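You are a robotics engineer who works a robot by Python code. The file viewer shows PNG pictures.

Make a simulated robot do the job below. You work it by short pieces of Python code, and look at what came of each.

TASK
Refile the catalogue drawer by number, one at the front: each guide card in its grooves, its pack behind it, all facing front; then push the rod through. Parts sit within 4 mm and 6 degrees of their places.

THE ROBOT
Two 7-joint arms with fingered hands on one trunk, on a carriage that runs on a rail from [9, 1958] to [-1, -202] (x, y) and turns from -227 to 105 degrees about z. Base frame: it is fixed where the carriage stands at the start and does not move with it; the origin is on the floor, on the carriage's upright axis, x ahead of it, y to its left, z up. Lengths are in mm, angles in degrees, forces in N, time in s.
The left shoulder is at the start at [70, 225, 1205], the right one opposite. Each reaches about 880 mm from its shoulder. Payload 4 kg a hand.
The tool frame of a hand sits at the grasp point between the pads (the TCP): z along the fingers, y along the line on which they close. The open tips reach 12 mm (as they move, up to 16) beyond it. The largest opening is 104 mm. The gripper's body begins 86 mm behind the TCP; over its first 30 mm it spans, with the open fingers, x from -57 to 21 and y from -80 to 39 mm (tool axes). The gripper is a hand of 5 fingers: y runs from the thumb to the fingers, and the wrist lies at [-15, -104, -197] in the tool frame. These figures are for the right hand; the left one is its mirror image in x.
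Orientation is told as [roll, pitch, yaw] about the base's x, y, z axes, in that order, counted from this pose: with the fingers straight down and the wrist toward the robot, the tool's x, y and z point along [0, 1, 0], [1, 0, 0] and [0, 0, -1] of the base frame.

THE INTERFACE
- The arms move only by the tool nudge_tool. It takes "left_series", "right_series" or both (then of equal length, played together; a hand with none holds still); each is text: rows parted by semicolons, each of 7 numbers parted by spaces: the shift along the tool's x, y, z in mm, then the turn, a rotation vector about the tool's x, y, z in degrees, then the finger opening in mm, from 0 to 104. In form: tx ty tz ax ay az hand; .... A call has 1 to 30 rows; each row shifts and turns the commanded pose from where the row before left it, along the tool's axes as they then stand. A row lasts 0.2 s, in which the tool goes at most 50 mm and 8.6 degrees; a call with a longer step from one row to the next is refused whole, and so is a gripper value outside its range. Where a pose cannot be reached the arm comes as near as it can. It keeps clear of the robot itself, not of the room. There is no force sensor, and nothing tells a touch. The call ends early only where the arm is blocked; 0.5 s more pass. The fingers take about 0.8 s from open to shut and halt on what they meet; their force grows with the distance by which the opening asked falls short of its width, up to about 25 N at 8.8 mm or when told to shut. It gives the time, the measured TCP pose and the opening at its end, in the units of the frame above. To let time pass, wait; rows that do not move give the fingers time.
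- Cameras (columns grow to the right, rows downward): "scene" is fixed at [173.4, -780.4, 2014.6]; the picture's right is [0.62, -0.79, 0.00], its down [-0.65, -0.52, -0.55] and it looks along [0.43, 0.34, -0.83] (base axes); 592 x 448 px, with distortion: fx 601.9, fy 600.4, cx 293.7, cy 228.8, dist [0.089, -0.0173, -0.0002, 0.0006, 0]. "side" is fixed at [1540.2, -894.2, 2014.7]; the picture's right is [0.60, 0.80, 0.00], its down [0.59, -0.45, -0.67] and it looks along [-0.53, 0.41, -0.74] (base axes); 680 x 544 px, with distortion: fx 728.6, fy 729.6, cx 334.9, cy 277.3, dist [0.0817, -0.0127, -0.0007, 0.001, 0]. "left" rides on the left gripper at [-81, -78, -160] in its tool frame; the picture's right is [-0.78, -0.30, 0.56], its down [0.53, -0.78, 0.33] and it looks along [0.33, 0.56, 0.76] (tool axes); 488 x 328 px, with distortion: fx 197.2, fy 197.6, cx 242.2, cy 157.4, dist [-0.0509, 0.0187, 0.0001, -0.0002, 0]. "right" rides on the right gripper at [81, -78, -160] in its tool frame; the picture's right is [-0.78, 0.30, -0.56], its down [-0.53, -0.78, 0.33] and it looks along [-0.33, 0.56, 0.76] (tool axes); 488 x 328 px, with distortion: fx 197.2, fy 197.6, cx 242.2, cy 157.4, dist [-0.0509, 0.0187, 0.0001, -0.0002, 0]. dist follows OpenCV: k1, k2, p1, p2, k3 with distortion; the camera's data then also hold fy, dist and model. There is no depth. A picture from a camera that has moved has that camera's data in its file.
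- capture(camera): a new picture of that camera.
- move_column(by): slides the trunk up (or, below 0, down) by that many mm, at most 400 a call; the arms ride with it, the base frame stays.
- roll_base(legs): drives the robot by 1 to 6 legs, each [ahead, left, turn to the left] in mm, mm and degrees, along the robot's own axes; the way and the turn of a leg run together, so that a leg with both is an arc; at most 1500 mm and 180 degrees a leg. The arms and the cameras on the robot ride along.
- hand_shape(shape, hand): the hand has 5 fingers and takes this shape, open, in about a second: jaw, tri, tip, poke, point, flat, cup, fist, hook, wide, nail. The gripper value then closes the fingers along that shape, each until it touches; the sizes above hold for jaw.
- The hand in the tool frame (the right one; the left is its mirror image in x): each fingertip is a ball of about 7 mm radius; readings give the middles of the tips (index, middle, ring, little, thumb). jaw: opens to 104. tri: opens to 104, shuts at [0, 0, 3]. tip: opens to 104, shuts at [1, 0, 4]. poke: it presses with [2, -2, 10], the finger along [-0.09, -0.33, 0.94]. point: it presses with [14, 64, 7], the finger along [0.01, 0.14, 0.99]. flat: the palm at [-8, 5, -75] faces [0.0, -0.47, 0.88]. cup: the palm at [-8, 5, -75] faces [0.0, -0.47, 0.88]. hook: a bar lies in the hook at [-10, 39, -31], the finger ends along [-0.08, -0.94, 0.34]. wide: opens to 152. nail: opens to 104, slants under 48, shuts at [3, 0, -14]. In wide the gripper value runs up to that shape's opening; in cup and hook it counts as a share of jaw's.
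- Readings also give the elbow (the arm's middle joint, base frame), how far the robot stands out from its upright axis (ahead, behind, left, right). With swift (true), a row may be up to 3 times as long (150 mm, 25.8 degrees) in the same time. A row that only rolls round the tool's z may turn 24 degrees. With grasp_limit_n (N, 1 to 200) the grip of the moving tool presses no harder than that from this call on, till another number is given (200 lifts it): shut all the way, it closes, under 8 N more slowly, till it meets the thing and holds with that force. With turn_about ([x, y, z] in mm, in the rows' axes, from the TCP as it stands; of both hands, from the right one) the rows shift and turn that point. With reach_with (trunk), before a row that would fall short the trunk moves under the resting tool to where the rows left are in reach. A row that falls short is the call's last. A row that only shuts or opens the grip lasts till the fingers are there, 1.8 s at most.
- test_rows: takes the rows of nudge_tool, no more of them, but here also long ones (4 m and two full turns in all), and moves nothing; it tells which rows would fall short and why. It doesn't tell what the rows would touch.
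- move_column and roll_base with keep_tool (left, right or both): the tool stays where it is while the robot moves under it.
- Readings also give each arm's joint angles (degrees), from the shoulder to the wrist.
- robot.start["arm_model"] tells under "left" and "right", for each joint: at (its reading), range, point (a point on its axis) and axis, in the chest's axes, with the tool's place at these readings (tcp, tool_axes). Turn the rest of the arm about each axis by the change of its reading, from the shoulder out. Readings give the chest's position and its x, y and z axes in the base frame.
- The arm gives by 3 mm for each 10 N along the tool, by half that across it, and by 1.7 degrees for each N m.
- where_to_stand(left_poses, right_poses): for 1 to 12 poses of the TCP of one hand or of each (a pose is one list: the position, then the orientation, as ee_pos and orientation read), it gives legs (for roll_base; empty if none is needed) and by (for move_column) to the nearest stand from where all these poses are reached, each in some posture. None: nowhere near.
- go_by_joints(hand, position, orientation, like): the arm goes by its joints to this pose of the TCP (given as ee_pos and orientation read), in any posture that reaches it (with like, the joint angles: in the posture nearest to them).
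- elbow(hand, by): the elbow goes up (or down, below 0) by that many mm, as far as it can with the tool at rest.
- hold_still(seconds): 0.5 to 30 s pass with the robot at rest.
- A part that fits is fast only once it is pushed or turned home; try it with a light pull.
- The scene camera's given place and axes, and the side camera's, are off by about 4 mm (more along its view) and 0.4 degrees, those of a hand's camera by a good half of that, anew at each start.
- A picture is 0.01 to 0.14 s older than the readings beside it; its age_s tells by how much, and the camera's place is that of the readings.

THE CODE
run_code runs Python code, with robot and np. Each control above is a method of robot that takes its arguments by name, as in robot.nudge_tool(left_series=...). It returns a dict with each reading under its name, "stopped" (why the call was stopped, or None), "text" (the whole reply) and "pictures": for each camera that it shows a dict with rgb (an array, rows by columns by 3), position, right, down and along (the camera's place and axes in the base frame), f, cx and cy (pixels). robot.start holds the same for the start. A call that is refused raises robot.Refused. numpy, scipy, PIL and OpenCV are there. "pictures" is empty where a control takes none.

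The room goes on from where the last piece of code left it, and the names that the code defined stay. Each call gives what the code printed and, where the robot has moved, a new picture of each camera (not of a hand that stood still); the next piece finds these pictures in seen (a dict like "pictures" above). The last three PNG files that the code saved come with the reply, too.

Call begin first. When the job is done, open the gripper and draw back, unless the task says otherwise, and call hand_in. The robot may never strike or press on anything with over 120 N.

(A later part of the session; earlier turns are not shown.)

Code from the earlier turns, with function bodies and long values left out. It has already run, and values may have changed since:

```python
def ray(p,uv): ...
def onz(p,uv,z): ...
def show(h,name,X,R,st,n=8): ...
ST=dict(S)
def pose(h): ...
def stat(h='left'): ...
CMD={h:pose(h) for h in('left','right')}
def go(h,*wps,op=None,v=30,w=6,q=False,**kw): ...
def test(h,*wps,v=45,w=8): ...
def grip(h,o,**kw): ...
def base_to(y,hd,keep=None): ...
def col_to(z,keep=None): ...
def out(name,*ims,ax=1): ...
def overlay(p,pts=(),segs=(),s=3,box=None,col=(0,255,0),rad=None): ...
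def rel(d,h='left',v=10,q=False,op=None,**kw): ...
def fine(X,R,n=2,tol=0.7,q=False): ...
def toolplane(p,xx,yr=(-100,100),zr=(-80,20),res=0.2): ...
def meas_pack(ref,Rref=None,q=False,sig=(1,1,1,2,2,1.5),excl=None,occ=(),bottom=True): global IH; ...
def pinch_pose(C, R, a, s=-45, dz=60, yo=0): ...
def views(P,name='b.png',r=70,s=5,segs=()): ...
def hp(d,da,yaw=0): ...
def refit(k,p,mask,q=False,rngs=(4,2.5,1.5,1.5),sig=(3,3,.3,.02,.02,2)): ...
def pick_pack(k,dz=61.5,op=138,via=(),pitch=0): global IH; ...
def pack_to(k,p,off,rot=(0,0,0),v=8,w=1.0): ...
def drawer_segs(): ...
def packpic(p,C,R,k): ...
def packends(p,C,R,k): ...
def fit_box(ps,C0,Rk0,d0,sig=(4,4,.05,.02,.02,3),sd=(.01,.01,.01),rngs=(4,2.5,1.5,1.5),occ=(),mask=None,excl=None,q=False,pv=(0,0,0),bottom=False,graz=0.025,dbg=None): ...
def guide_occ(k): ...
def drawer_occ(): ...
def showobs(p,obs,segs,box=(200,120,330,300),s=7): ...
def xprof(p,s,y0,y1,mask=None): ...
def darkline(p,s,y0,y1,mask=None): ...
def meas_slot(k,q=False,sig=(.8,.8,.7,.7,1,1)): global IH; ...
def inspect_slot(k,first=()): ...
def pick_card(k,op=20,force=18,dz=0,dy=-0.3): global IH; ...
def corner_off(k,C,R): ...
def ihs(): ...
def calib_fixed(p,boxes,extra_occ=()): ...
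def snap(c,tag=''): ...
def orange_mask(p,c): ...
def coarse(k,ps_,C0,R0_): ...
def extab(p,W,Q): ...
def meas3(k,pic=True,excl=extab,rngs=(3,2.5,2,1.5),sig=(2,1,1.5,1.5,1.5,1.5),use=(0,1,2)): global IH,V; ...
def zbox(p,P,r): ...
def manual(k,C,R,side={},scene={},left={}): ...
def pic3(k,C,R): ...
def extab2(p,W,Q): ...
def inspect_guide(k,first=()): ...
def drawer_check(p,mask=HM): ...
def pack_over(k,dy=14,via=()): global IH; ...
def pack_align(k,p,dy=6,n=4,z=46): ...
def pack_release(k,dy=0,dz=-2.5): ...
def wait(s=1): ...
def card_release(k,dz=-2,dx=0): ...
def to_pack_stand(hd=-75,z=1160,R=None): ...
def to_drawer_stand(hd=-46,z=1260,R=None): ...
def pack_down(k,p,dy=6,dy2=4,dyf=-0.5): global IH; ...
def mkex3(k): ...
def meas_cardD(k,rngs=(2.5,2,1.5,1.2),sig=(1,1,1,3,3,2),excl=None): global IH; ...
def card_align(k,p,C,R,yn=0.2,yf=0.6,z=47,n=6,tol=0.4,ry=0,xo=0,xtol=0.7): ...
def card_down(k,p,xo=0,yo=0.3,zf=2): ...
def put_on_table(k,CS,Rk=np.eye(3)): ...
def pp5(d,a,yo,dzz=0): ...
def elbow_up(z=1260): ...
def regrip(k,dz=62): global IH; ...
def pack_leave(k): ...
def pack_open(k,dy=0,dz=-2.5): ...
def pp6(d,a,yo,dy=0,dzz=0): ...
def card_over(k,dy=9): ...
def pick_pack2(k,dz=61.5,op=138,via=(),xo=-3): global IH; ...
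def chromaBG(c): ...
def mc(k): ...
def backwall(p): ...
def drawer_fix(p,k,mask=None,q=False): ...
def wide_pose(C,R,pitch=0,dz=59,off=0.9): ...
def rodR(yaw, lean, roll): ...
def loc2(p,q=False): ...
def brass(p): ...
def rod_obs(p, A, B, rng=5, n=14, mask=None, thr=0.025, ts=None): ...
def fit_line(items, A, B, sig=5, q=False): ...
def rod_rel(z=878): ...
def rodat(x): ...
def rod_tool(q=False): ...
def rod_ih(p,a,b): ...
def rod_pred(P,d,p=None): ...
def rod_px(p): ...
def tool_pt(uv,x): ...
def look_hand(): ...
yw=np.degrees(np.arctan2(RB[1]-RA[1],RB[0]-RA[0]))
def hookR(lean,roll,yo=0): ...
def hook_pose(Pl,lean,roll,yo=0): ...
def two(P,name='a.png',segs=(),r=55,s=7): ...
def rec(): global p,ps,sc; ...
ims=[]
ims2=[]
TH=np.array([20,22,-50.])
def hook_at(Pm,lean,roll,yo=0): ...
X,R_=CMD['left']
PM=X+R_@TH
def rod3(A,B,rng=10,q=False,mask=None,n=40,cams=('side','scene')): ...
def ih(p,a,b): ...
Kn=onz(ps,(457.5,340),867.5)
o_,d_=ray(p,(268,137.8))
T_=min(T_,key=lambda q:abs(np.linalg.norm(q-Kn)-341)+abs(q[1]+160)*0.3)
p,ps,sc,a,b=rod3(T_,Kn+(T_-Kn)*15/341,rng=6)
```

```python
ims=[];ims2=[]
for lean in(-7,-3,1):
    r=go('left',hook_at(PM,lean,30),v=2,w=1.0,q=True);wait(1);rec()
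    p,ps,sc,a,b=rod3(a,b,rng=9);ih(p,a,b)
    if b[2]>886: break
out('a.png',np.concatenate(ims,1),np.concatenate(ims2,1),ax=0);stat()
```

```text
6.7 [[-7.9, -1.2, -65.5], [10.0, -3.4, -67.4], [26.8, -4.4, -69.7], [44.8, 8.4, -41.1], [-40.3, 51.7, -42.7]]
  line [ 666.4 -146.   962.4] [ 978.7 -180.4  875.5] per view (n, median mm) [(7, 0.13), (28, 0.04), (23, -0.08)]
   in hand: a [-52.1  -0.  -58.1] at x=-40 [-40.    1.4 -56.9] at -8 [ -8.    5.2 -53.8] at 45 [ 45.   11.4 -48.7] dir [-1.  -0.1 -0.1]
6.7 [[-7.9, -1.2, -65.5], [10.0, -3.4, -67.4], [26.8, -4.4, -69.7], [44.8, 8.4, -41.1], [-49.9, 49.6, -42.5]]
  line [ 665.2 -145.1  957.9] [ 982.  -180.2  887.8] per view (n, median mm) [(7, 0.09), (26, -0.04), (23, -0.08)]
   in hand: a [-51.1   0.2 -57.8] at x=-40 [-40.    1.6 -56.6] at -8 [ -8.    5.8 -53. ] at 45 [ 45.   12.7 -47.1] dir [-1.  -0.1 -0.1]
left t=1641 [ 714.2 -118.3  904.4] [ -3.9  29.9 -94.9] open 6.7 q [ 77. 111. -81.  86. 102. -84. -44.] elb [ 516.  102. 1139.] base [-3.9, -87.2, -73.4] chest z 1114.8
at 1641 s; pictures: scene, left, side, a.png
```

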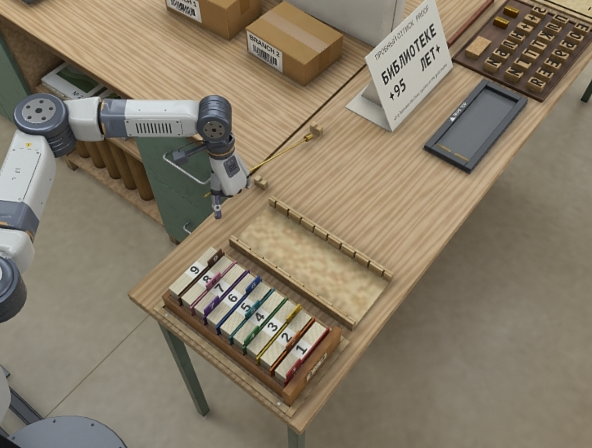

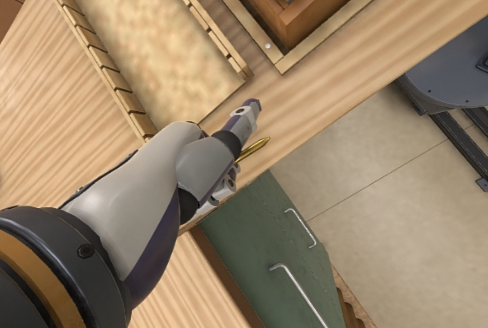

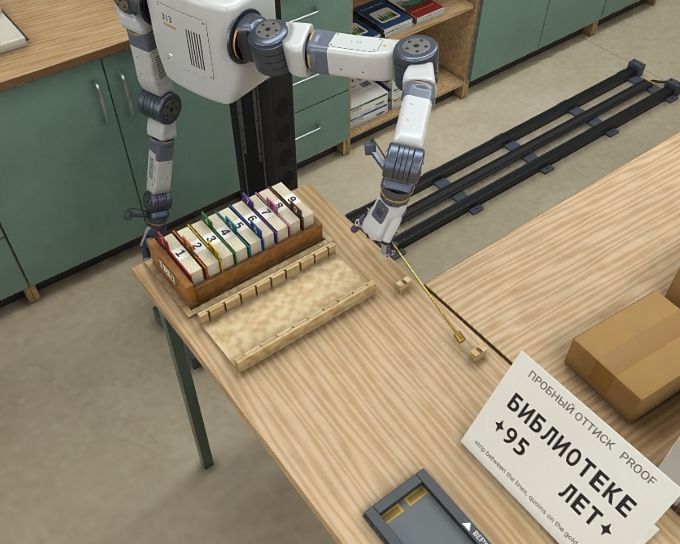

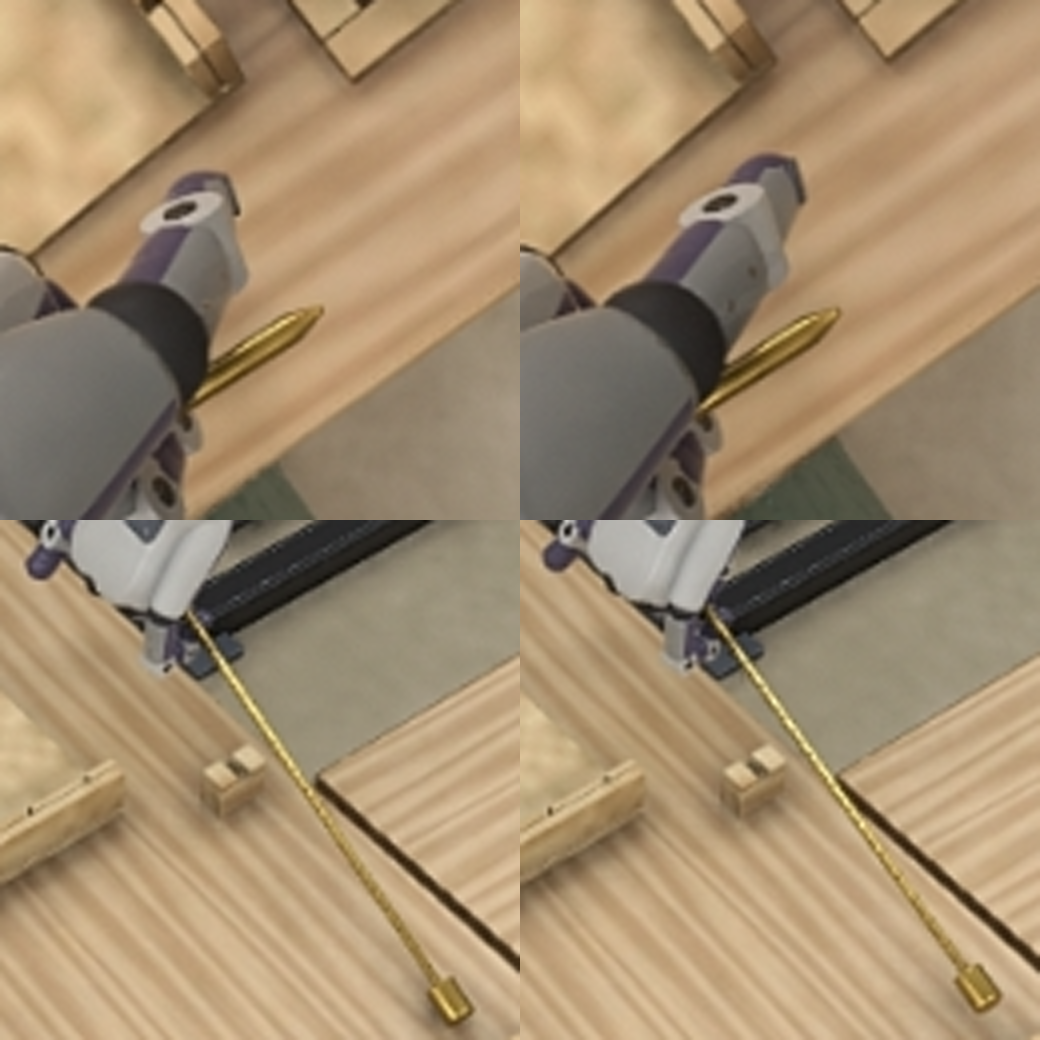

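```python
r=go('left',hook_at(PM+[0,0,4],0,30),v=2,w=1.0,q=True);wait(0.6)
p,ps,sc,a,b=rod3(a,b+[0,0,14],rng=9);IHa,IHd=ih(p,a,b)
test('left',hook_at(PM+[-198,9,4],0,30),hook_at(PM+[-198,9,0],-12,30))
for st in[(-87,-73,1115),(-87,-55,1150),(-87,-45,1180),(-30,-55,1150)]:
    show('left','near',*hook_at(PM+[-198,9,0],-10,30),st,n=12);show('left','far',*hook_at(PM+[-30,0,-10],-20,30),st,n=12)
```

```text
line [ 665.2 -144.1  957.4] [ 982.9 -180.6  907. ] per view (n, median mm) [(7, 0.09), (26, 0.07), (19, -0.28)]
   in hand: a [-51.4   0.2 -57.5] at x=-40 [-40.    1.7 -56.4] at -8 [ -8.    6.  -53.1] at 45 [ 45.   13.  -47.8] dir [-1.  -0.1 -0.1]
every row is in reach
left fingertips at the last pose, as now bent (base frame): [[516.0, -141.0, 968.0], [534.0, -142.0, 966.0], [551.0, -142.0, 964.0], [562.0, -139.0, 930.0], [464.0, -170.0, 931.0]]
left near (-87, -73, 1115) margin 17 [ 77. 128. -82. 127. 107. -80. -22.] elbow [ 447.  175. 1162.]
left far (-87, -73, 1115) margin 30 [ 45. 110. -66.  80. 126. -85. -51.] elbow [ 529.   68. 1190.]
left near (-87, -55, 1150) margin 23 [ 75.  96. -81. 121. 100. -80. -13.] elbow [ 496.  191. 1157.]
left far (-87, -55, 1150) margin 24 [ 91.  78. -99.  73. -68.  91. 137.] elbow [ 546.   98. 1149.]
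left near (-87, -45, 1180) margin 29 [ 59.  77. -64. 115.  93. -83. -11.] elbow [ 500.  193. 1138.]
left far (-87, -45, 1180) margin 28 [  90.   59. -104.   63.  -65.   87.  134.] elbow [ 543.   89. 1175.]
left near (-30, -55, 1150) margin 27 [ 87.  85. -91. 117.  99. -80.  -7.] elbow [ 528.  197. 1147.]
left far (-30, -55, 1150) margin 23 [ 85.  70. -91.  68. 110. -92. -39.] elbow [ 558.  111. 1139.]
at 1642 s; pictures: scene, left, side
```

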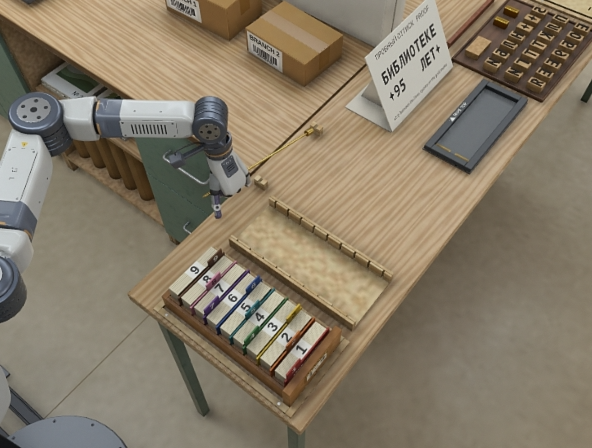

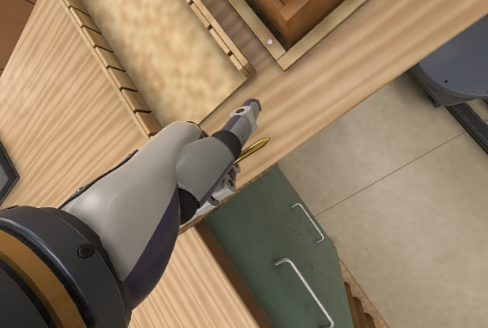

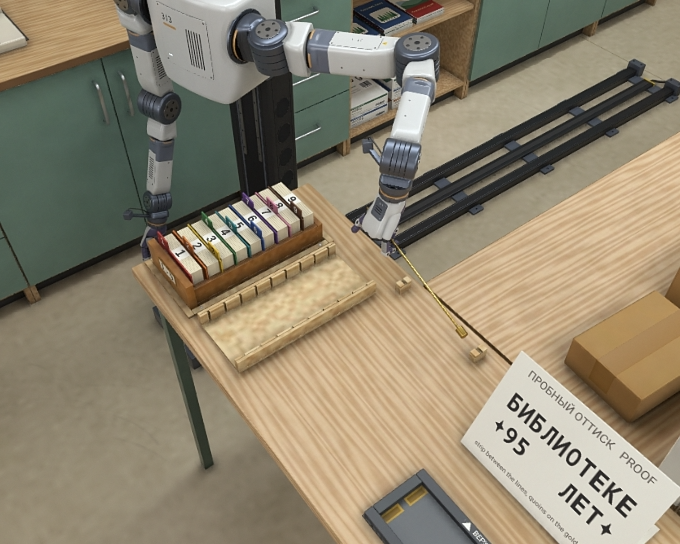

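```python
def rod_now(p=None):
    X,R=(p['X'],p['R']) if p else pose('left');A_=X+R@IHa;return A_,A_-R@IHd*324
r=go('left',hook_at(PM+[-202,9,4],0,30),v=8);wait(0.6)
p,ps,sc,a,b=rod3(*rod_now(),rng=9);IHa,IHd=ih(p,a,b)
out('a.png',overlay(ps,s=5,box=(285,150,425,310),segs=[(a,b)]),overlay(sc,s=5,box=(140,130,280,290),segs=[(a,b)]))
```

```text
left t=1648 [ 516.  -108.8  909.8] [ -0.4  30.1 -93. ] open 6.7 q [ 79. 132. -81. 134.  98. -78. -17.] elb [ 432.  186. 1162.] base [-3.9, -87.2, -73.4] chest z 1115.5
   err [2.1 1.4 2.1] [0.1 0.3 0. ]
  line [ 464.1 -134.7  961.8] [ 781.7 -172.6  909.7] per view (n, median mm) [(8, 0.13), (17, -0.06), (16, 0.09)]
   in hand: a [-51.2  -0.5 -58.1] at x=-40 [-40.    1.1 -57. ] at -8 [ -8.    5.7 -53.8] at 45 [ 45.   13.2 -48.6] dir [-1.  -0.1 -0.1]
at 1649 s; pictures: scene, left, side, a.png
```

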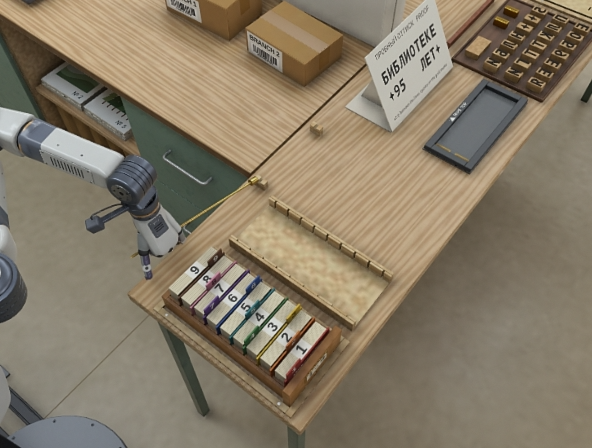

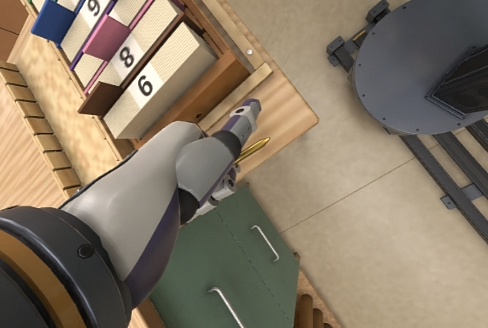

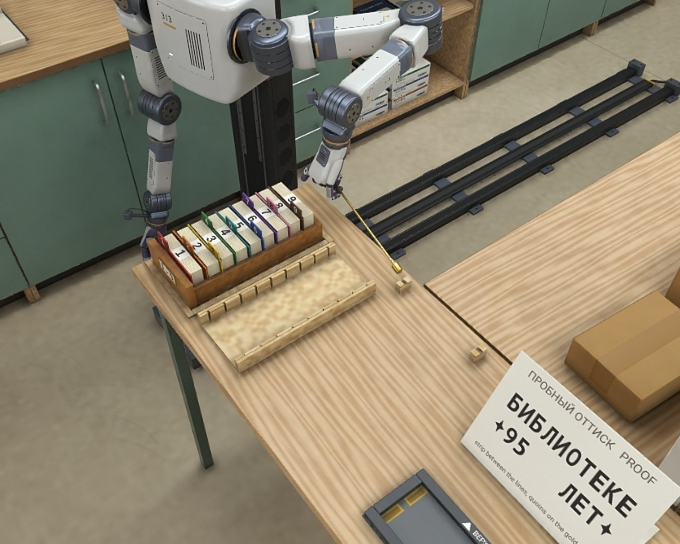

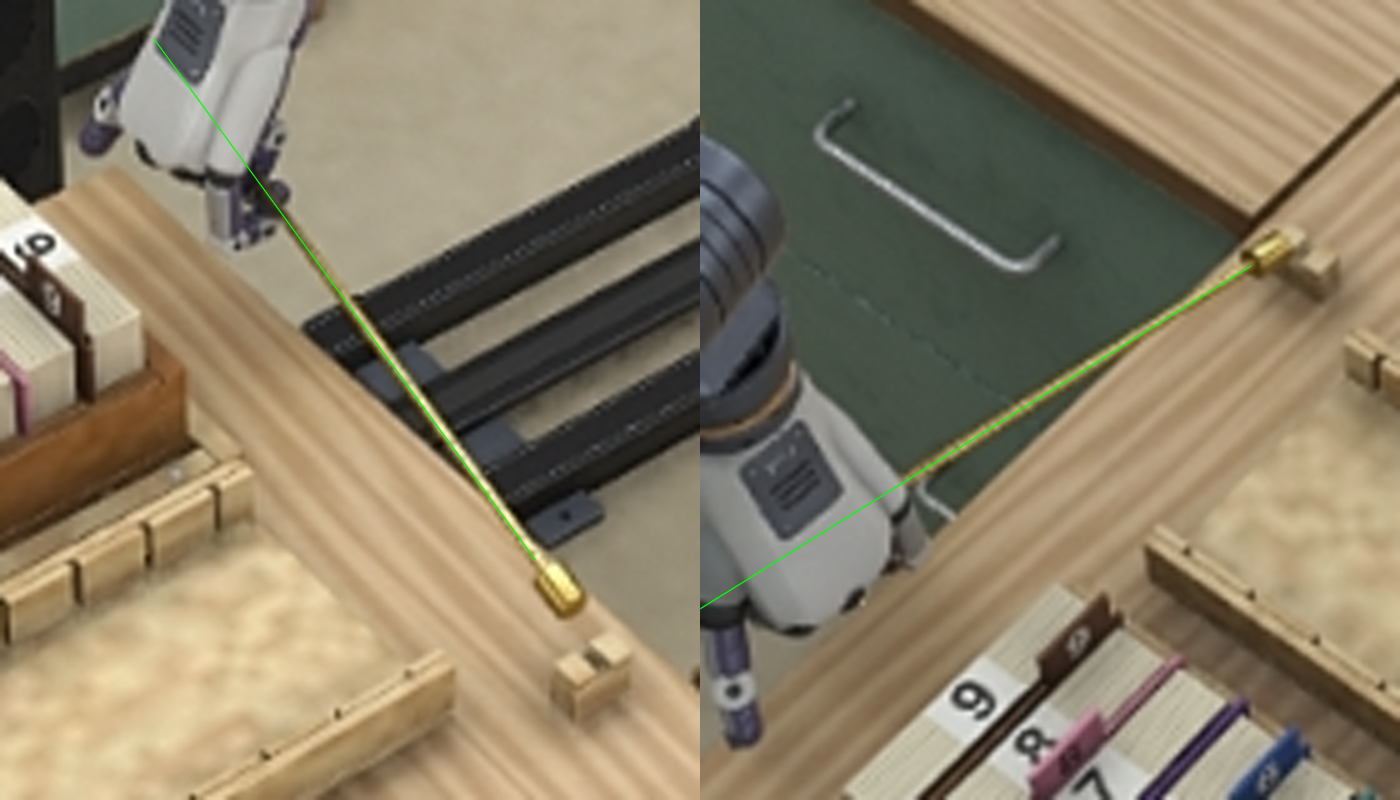

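```python
PN=PM+[-204,9,-28]
r=go('left',hook_at(PN,-6,30),v=3,w=1.2,q=True);wait(0.6)
ims=[];ims2=[]
def rec():
    global p,ps,sc
    print(ST['left_opening'],ST['left_fingertips']);p=snap('left');ps=snap('side');sc=snap('scene')
    ims.append(overlay(p,s=2,box=(190,0,450,200)));ims2.append(overlay(ps,s=4,box=(295,175,425,305)))
rec()
r=go('left',hook_at(PN+[15,-1,-2],-7,30),v=2,q=True);wait(0.6);rec()
r=go('left',hook_at(PN+[45,-3,-6],-9,30),v=3,q=True);wait(0.6);rec()
out('a.png',np.concatenate(ims,1),np.concatenate(ims2,1),ax=0);stat()
```

```text
6.7 [[-7.9, -1.2, -65.5], [10.0, -3.4, -67.4], [26.8, -4.4, -69.7], [44.8, 8.4, -41.1], [-38.7, 52.8, -43.7]]
6.7 [[-7.9, -1.4, -65.0], [10.0, -3.4, -67.4], [26.8, -4.4, -69.7], [44.8, 8.4, -41.1], [-38.7, 52.8, -43.7]]
6.7 [[-7.9, -1.4, -65.0], [10.0, -3.4, -67.4], [26.8, -4.4, -69.7], [44.8, 8.4, -41.1], [-38.7, 52.8, -43.7]]
left t=1658 [ 553.3 -112.   874.1] [-10.5  29.7 -97.9] open 6.7 q [ 78. 125. -89. 119. 103. -77. -27.] elb [ 466.  162. 1149.] base [-3.9, -87.2, -73.4] chest z 1114.8
at 1658 s; pictures: scene, left, side, a.png
```

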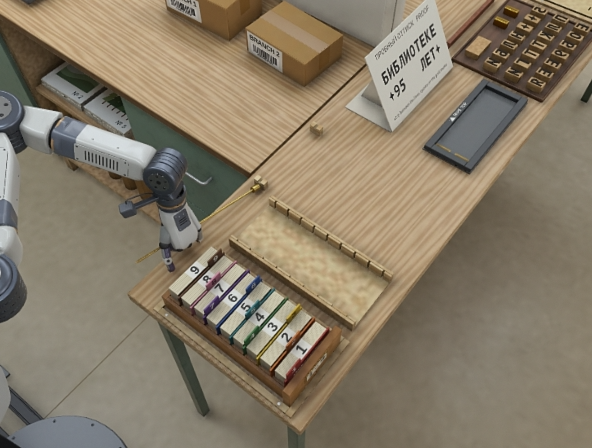

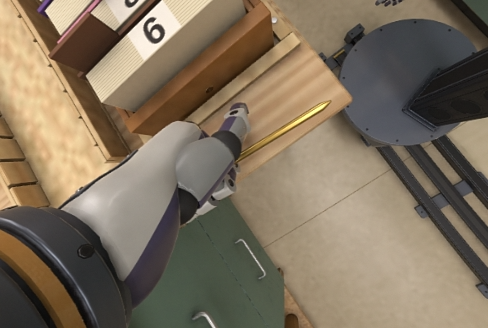

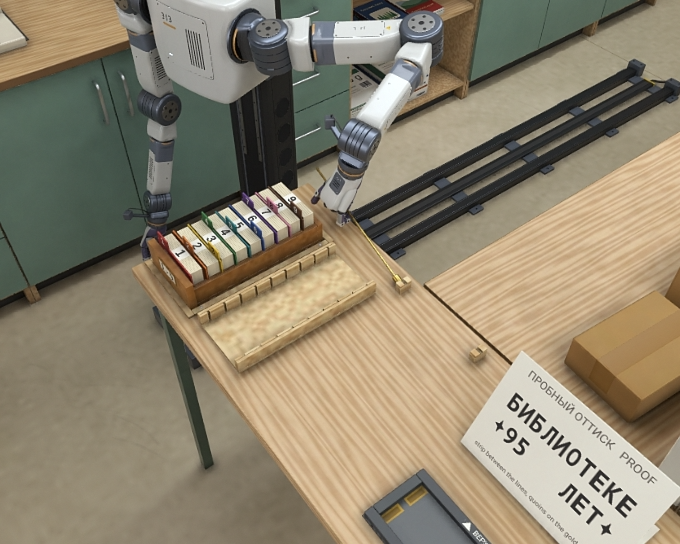

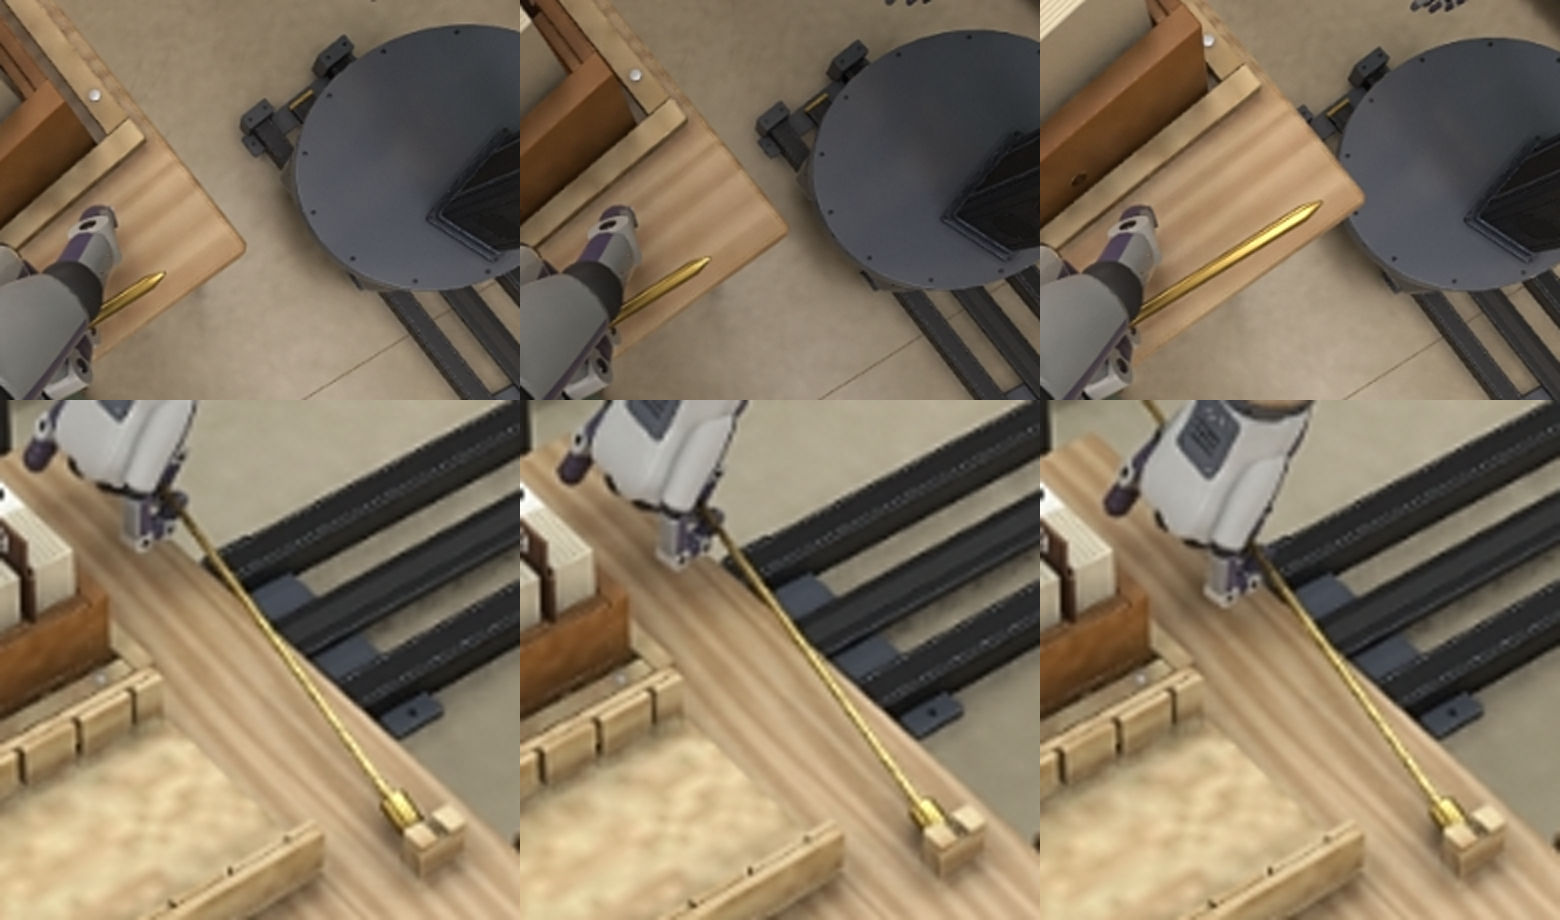

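```python
TH=np.array([20,11,-51.]);X,R_=CMD['left'];Pc=X+R_@TH;Ke=np.array([812,-172.5,868.]);D0=np.linalg.norm(Pc-Ke);print(Pc,D0,np.degrees(np.arcsin((Pc[2]-Ke[2])/D0)))
yr=np.arctan2(Pc[1]-Ke[1],Ke[0]-Pc[0]);print(np.degrees(yr))
def along(D,al,lean):
    al=np.radians(al);return hook_at(Ke+D*np.array([-np.cos(al)*np.cos(yr),np.cos(al)*np.sin(yr),np.sin(al)]),lean,30)
W=[along(200,12.5,-14),along(160,15,-18),along(135,17.5,-21),along(116,19.5,-23)]
for X,R_ in W: print((np.array(ST['left_fingertips'])@R_.T+X)[[3,4]].round(0).tolist())
ims=[];ims2=[]
for w_ in W[:3]:
    r=go('left',w_,v=4,w=1.2,q=True);wait(0.5);p=snap('left');ps=snap('side');ims.append(overlay(p,s=2,box=(228,0,488,200)));ims2.append(overlay(ps,s=4,box=(295,175,425,305)))
out('a.png',np.concatenate(ims,1),np.concatenate(ims2,1),ax=0);stat();print(ST['left_fingertips'])
```

```text
[ 576.2 -149.2  908.2] 240.34115529281996 9.6390180344087
5.636626624647389
[[640.0, -147.0, 898.0], [553.0, -183.0, 899.0]]
[[680.0, -151.0, 895.0], [592.0, -187.0, 902.0]]
[[705.0, -154.0, 893.0], [618.0, -189.0, 904.0]]
[[723.0, -156.0, 890.0], [637.0, -191.0, 905.0]]
left t=1666 [ 652.8 -121.5  877.9] [ -24.2   27.8 -104.9] open 6.7 q [ 79. 109. -90.  85. 115. -90. -44.] elb [ 527.   92. 1133.] base [-3.9, -87.2, -73.4] chest z 1114.9
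[[-7.9, -1.4, -65.0], [10.0, -3.4, -67.4], [26.8, -4.4, -69.7], [44.8, 8.4, -41.1], [-38.7, 52.8, -43.7]]
at 1666 s; pictures: scene, left, side, a.png
```

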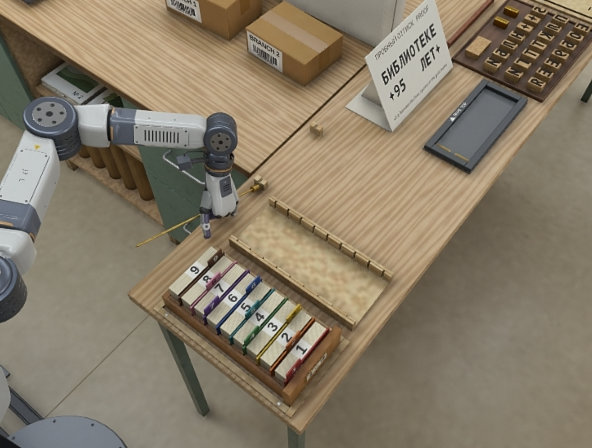

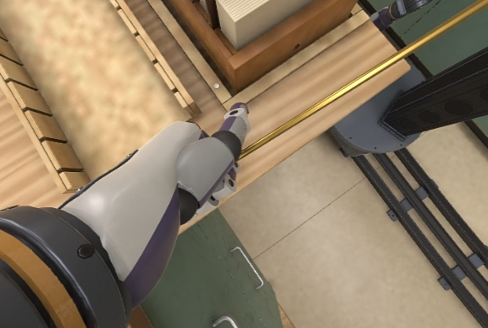

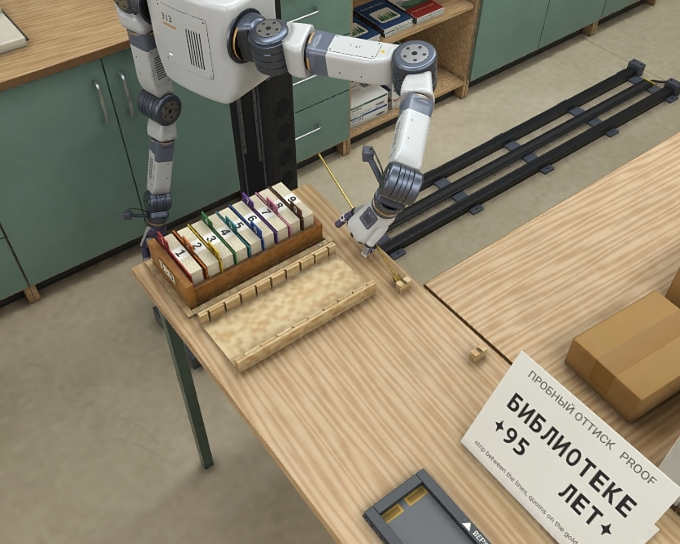

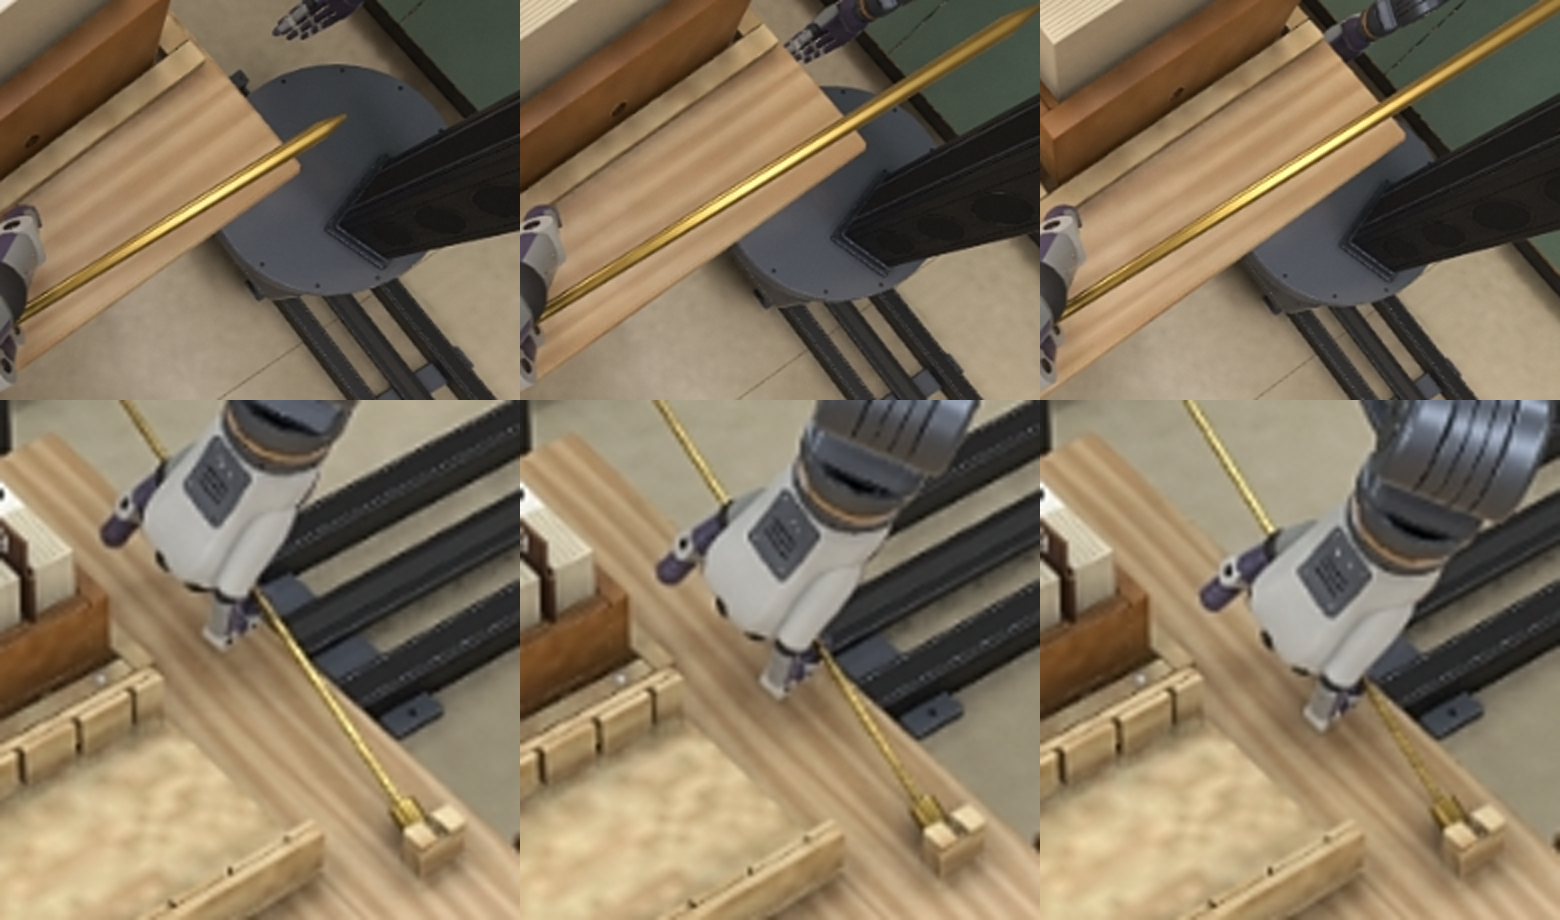

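```python
r=go('left',W[3],v=3,w=1.2,q=True);wait(0.5)
IHa=np.array([-214.,-5,-62]);IHd=np.array([-1,-0.07,-0.05]);IHd/=np.linalg.norm(IHd)
def rod3(A,B,rng=10,q=False,mask=None,n=40):
    p=snap('left');loc2(p,q=True);ps=snap('side');sc=snap('scene')
    for r_ in (rng,rng*0.7,4):
        its=[(p,rod_obs(p,A,B,ts=np.linspace(0.05,0.55,22),mask=mask,rng=r_*1.3),.5),(ps,rod_obs(ps,A,B,n=n,rng=min(5,r_*0.6)),.7),(sc,rod_obs(sc,A,B,n=n,rng=min(4,r_*0.5)),.9)]
        A,B=fit_line(its,A,B,q=q or r_!=4,sig=8)
    return p,ps,sc,A,B
p,ps,sc,a,b=rod3(*rod_now(),rng=12);IHa,IHd=ih(p,a,b)
X,R_=CMD['left'];Pc=X+R_@TH
r=go('left',hook_at(Pc+[-8,0,6],-19,30),hook_at(Pc+[-12,0,25],-8,30),hook_at(Pc+[-12,0,35],3,30),v=2,w=1.5,q=True);wait(1)
p,ps,sc,a,b=rod3(*rod_now(),rng=14);IHa,IHd=ih(p,a,b);stat();print(ST['left_fingertips'])
out('a.png',overlay(ps,s=5,box=(285,150,425,310),segs=[(a,b)]),overlay(sc,s=5,box=(130,130,280,290),segs=[(a,b)]))
```

```text
line [ 486.2 -137.9  995.2] [ 786.7 -166.6  873.5] per view (n, median mm) [(19, 0.02), (23, 0.24), (13, -0.51)]
   in hand: a [-215.5    4.3  -41. ] at x=-40 [-40.    8.9 -47.9] at -8 [ -8.    9.8 -49.2] at 45 [ 45.   11.2 -51.3] dir [-1. -0.  0.]
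  line [ 458.1 -151.9  921.4] [ 781.3 -161.   950.2] per view (n, median mm) [(18, 0.01), (27, 0.05), (23, -0.12)]
   in hand: a [-217.    18.8  -43.4] at x=-40 [-40.   12.3 -48.3] at -8 [ -8.   11.1 -49.2] at 45 [ 45.    9.1 -50.6] dir [-1.  0.  0.]
left t=1673 [ 676.7 -123.   902.9] [  2.9  30.1 -91.2] open 6.7 q [ 80. 117. -83. 102.  96. -80. -34.] elb [ 495.  126. 1142.] base [-3.9, -87.2, -73.4] chest z 1114.8
[[-7.9, -1.4, -65.0], [10.0, -3.4, -67.4], [26.8, -4.4, -69.7], [44.8, 8.4, -41.1], [-38.7, 52.8, -43.7]]
at 1673 s; pictures: scene, left, side, a.png
```

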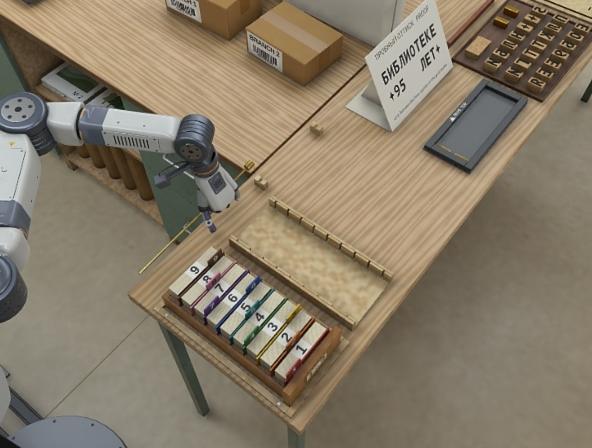

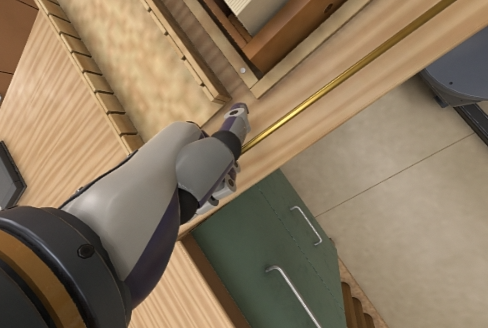

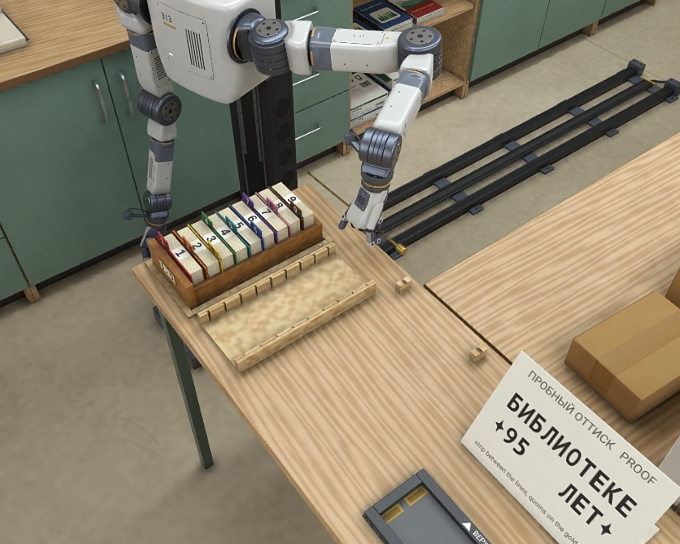

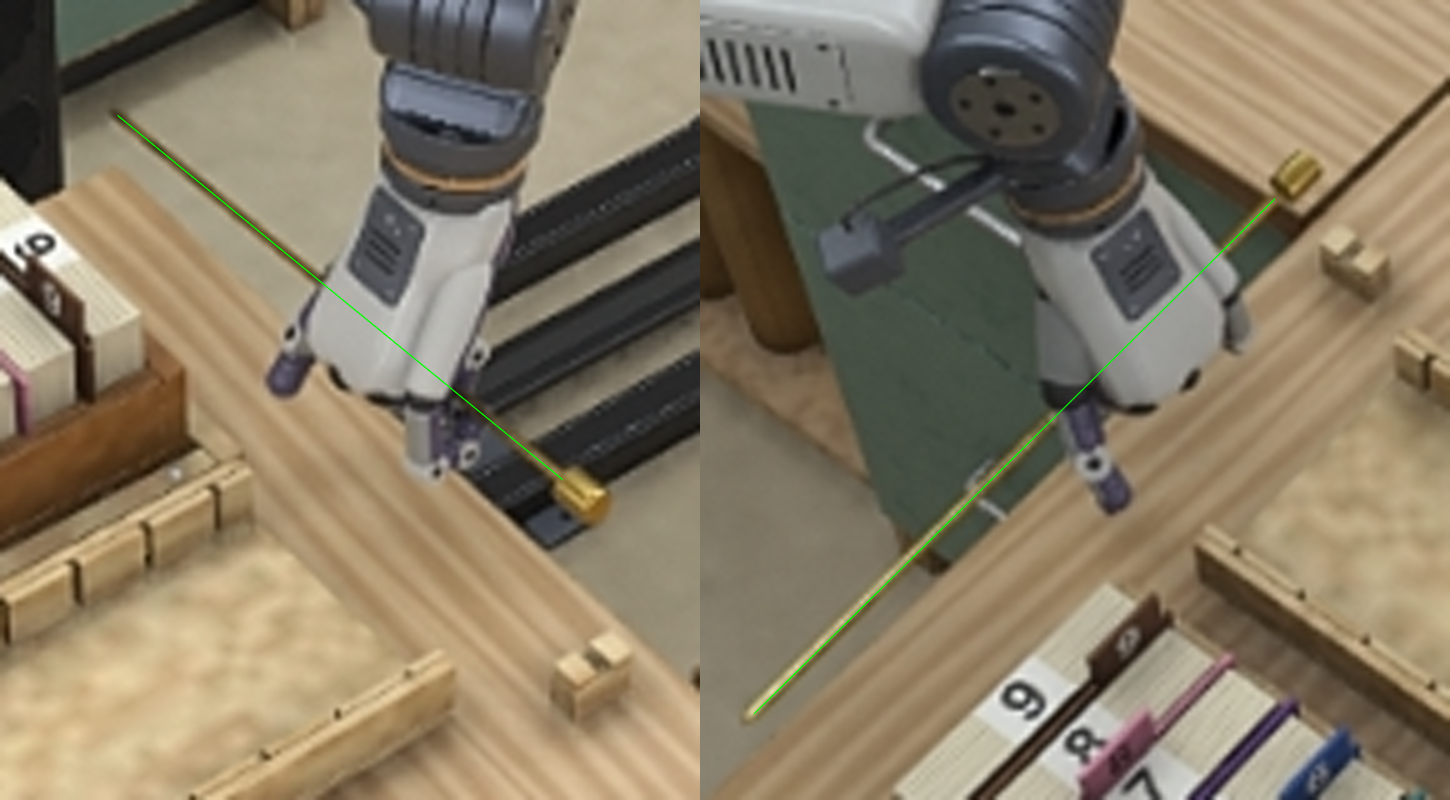

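```python
def rod_px(p):
    a_,b_=rod_now(p);ob=rod_obs(p,a_,b_,ts=np.linspace(0.1,0.55,18),rng=12)
    U=np.array([o[1] for o in ob]);k_=np.polyfit(U[:,0],U[:,1],2);return np.polyval(k_,[260,340,420]).round(1)
X,R_=CMD['left'];Pc=X+R_@TH
r=go('left',hook_at(Pc+[0,0,10],-2,25),v=3,w=1.5,q=True)
for i in range(3):
    wait(3);p=snap('left');loc2(p,q=True);print(rod_px(p))
rel([0,-15,0],v=15,q=True);rel([15,15,0],v=15,q=True);wait(1);p=snap('left');loc2(p,q=True);print(rod_px(p))
p,ps,sc,a,b=rod3(*rod_now(),rng=10);IHa,IHd=ih(p,a,b)
def fist(P,yaw,lean=-2,roll=25): return hook_at(P,lean,roll,yaw-yw)
for nm,W_,st in[('1',fist([720,-170,1030],-3),(-87,-73,1180)),('1',fist([720,-230,1030],-3),(-200,-73,1180)),('2',fist([740,-420,1030],-25),(-200,-73,1180)),('3',fist([660,-600,1030],-50),(-200,-73,1180)),('3',fist([660,-600,1030],-50),(-200,-102,1180)),('4',fist([540,-810,1030],-90),(-200,-102,1180)),('5',fist([521,-815,877],-90),(-200,-102,1180)),('6',fist([521,-680,877],-90),(-200,-102,1180))]:
    show('left',nm,*W_,st,n=12)
```

```text
[136.9  78.7  20.4]
[136.8  78.6  20.2]
[136.8  78.5  20.1]
[136.7  78.5  20. ]
  line [ 469.6 -154.3  951.6] [ 793.5 -161.9  954.1] per view (n, median mm) [(18, 0.01), (23, 0.21), (23, -0.29)]
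   in hand: a [-217.5   18.   -44.9] at x=-40 [-40.   10.5 -50.7] at -8 [ -8.    9.1 -51.7] at 45 [ 45.    6.8 -53.4] dir [-1.  0.  0.]
left 1 (-87, -73, 1180) margin 34 [115.  25.  98.  91.  75.  81.  47.] elbow [ 471. -302. 1303.]
left 1 (-200, -73, 1180) margin 42 [127.  32.  99.  92.  64.  73.  45.] elbow [ 488. -359. 1345.]
left 2 (-200, -73, 1180) margin 34 [-13. 113. -14.  73. -47.  69. 112.] elbow [ 551. -154. 1299.]
left 3 (-200, -73, 1180) margin 25 [104.   6. 107.  60.  77.  90.  50.] elbow [ 385. -499. 1253.]
left 3 (-200, -102, 1180) margin 39 [130.  41. 103.  73.  53.  76.  39.] elbow [ 397. -552. 1332.]
left 4 (-200, -102, 1180) margin 21 [103.  28. 106.  46.  71.  94.  31.] elbow [ 320. -630. 1242.]
left 5 (-200, -102, 1180) margin 34 [  72.   67.  -86.   44.  106.  -81. -105.] elbow [ 476. -517. 1134.]
left 6 (-200, -102, 1180) margin 48 [ 30.  94. -56.  81. -69.  67.  84.] elbow [ 537. -391. 1193.]
at 1686 s; pictures: scene, left, side
```

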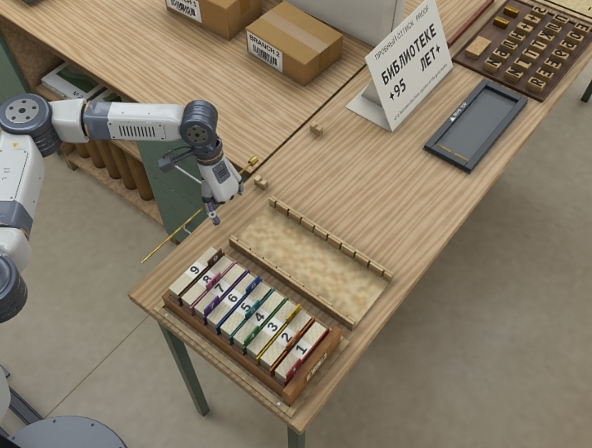

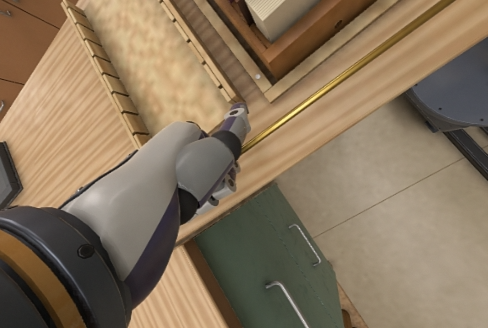

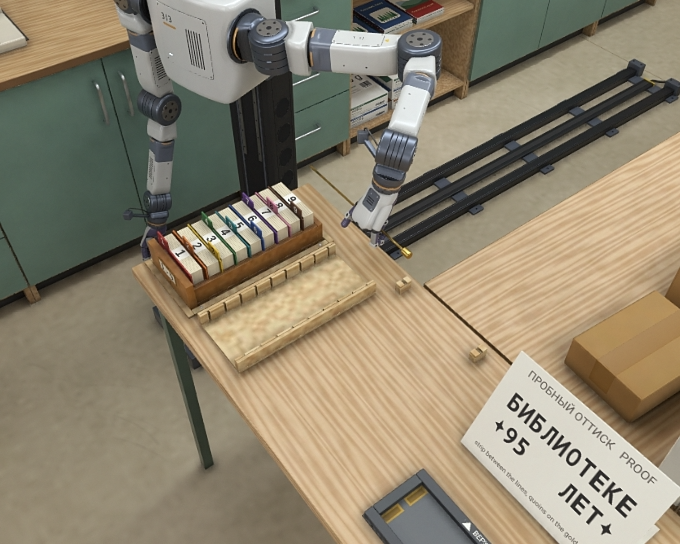

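```python
col_to(1210,keep='left')
r=go('left',fist([720,-175,1022],-3),fist([730,-300,1022],-10),v=12,w=2)
base_to(-200,-75,keep='left');p=snap('left');loc2(p,q=True);print(rod_px(p))
test('left',fist([730,-430,1022],-28),fist([660,-590,1022],-50))
```

```text
left t=1688 [ 686.5 -127.4  909. ] [ -2.4  25.2 -93.8] open 6.7 q [ 82. 113. -99.  93. 103. -66. -43.] elb [ 511.  114. 1224.] base [-3.9, -87.2, -73.4] chest z 1208.5
left t=1692 [ 713.2 -266.4  983.1] [  -2.2   24.9 -100.9] open 6.7 q [ 80.  93. -81.  80. 100. -81. -40.] elb [ 560.   10. 1212.] base [-3.9, -87.2, -73.4] chest z 1208.5
   err [-1.2 -1.2  1.9] [-0.1  0.   0. ]
[]
left t=1696 [ 712.8 -265.7  983.2] [  -2.2   25.  -101. ] open 6.7 q [ 81. 111. -86.  87. 104. -80. -50.] elb [ 521.  -25. 1228.] base [0.3, -197.3, -75.3] chest z 1208.9
[137.1  79.3  20.4]
every row is in reach
left fingertips at the last pose, as now bent (base frame): [[647.0, -565.0, 1041.0], [659.0, -579.0, 1043.0], [670.0, -592.0, 1044.0], [682.0, -604.0, 1013.0], [595.0, -566.0, 1000.0]]
at 1696 s; pictures: scene, right, left, side
```

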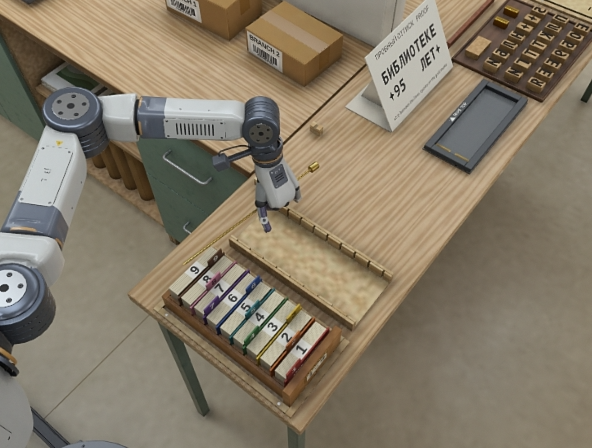

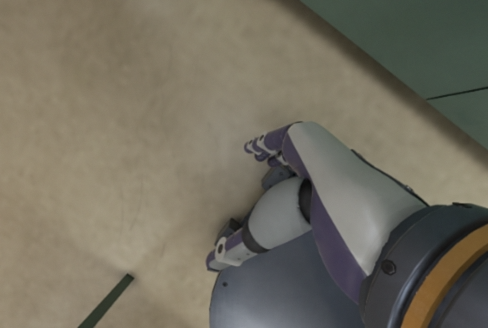

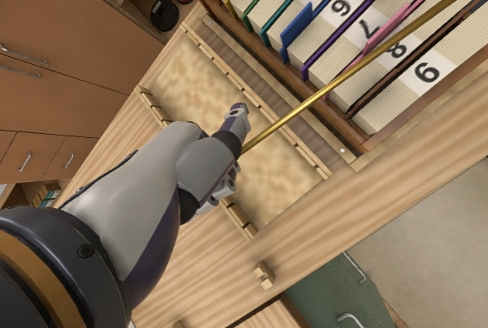

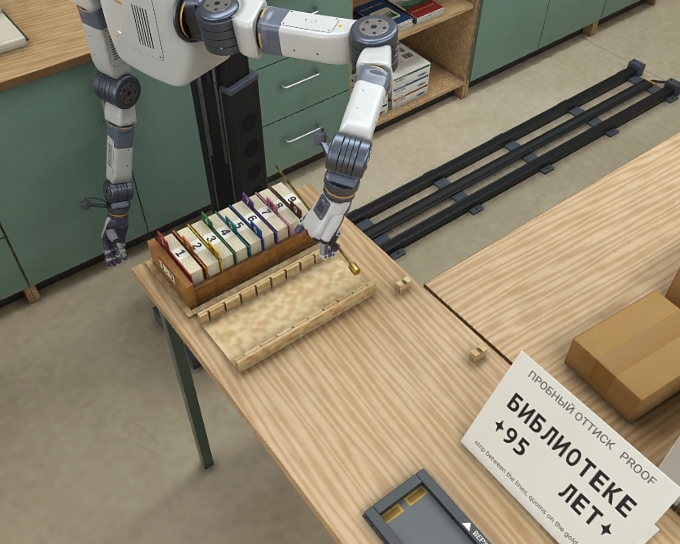

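```python
r=go('left',fist([730,-430,1022],-28),fist([660,-590,1022],-50),v=14,w=2.2)
base_to(-200,-102,keep='left');p=snap('left');loc2(p,q=True);print(rod_px(p))
test('left',fist([590,-760,1022],-75),fist([530,-830,1000],-90),fist([521,-830,877],-90),fist([521,-680,877],-90))
```

```text
left t=1701 [ 671.7 -552.4  980.6] [  -2.4   24.7 -140.8] open 6.7 q [ 84.  68. -82.  64.  99. -89. -69.] elb [ 572. -269. 1198.] base [0.3, -197.3, -75.3] chest z 1209.0
   err [ 1.3  0.9 -0.6] [-0.   0.3  0.2]
[]
left t=1705 [ 672.5 -550.   980.7] [  -2.4   25.  -140.9] open 6.7 q [ 79. 111. -86.  74. 108. -84. -76.] elb [ 542. -277. 1227.] base [2.8, -194.8, -101.4] chest z 1208.9
[137.3  79.6  21.4]
every row is in reach
left fingertips at the last pose, as now bent (base frame): [[527.0, -653.0, 896.0], [527.0, -671.0, 898.0], [527.0, -688.0, 899.0], [528.0, -705.0, 868.0], [486.0, -621.0, 854.0]]
at 1705 s; pictures: scene, right, left, side
```

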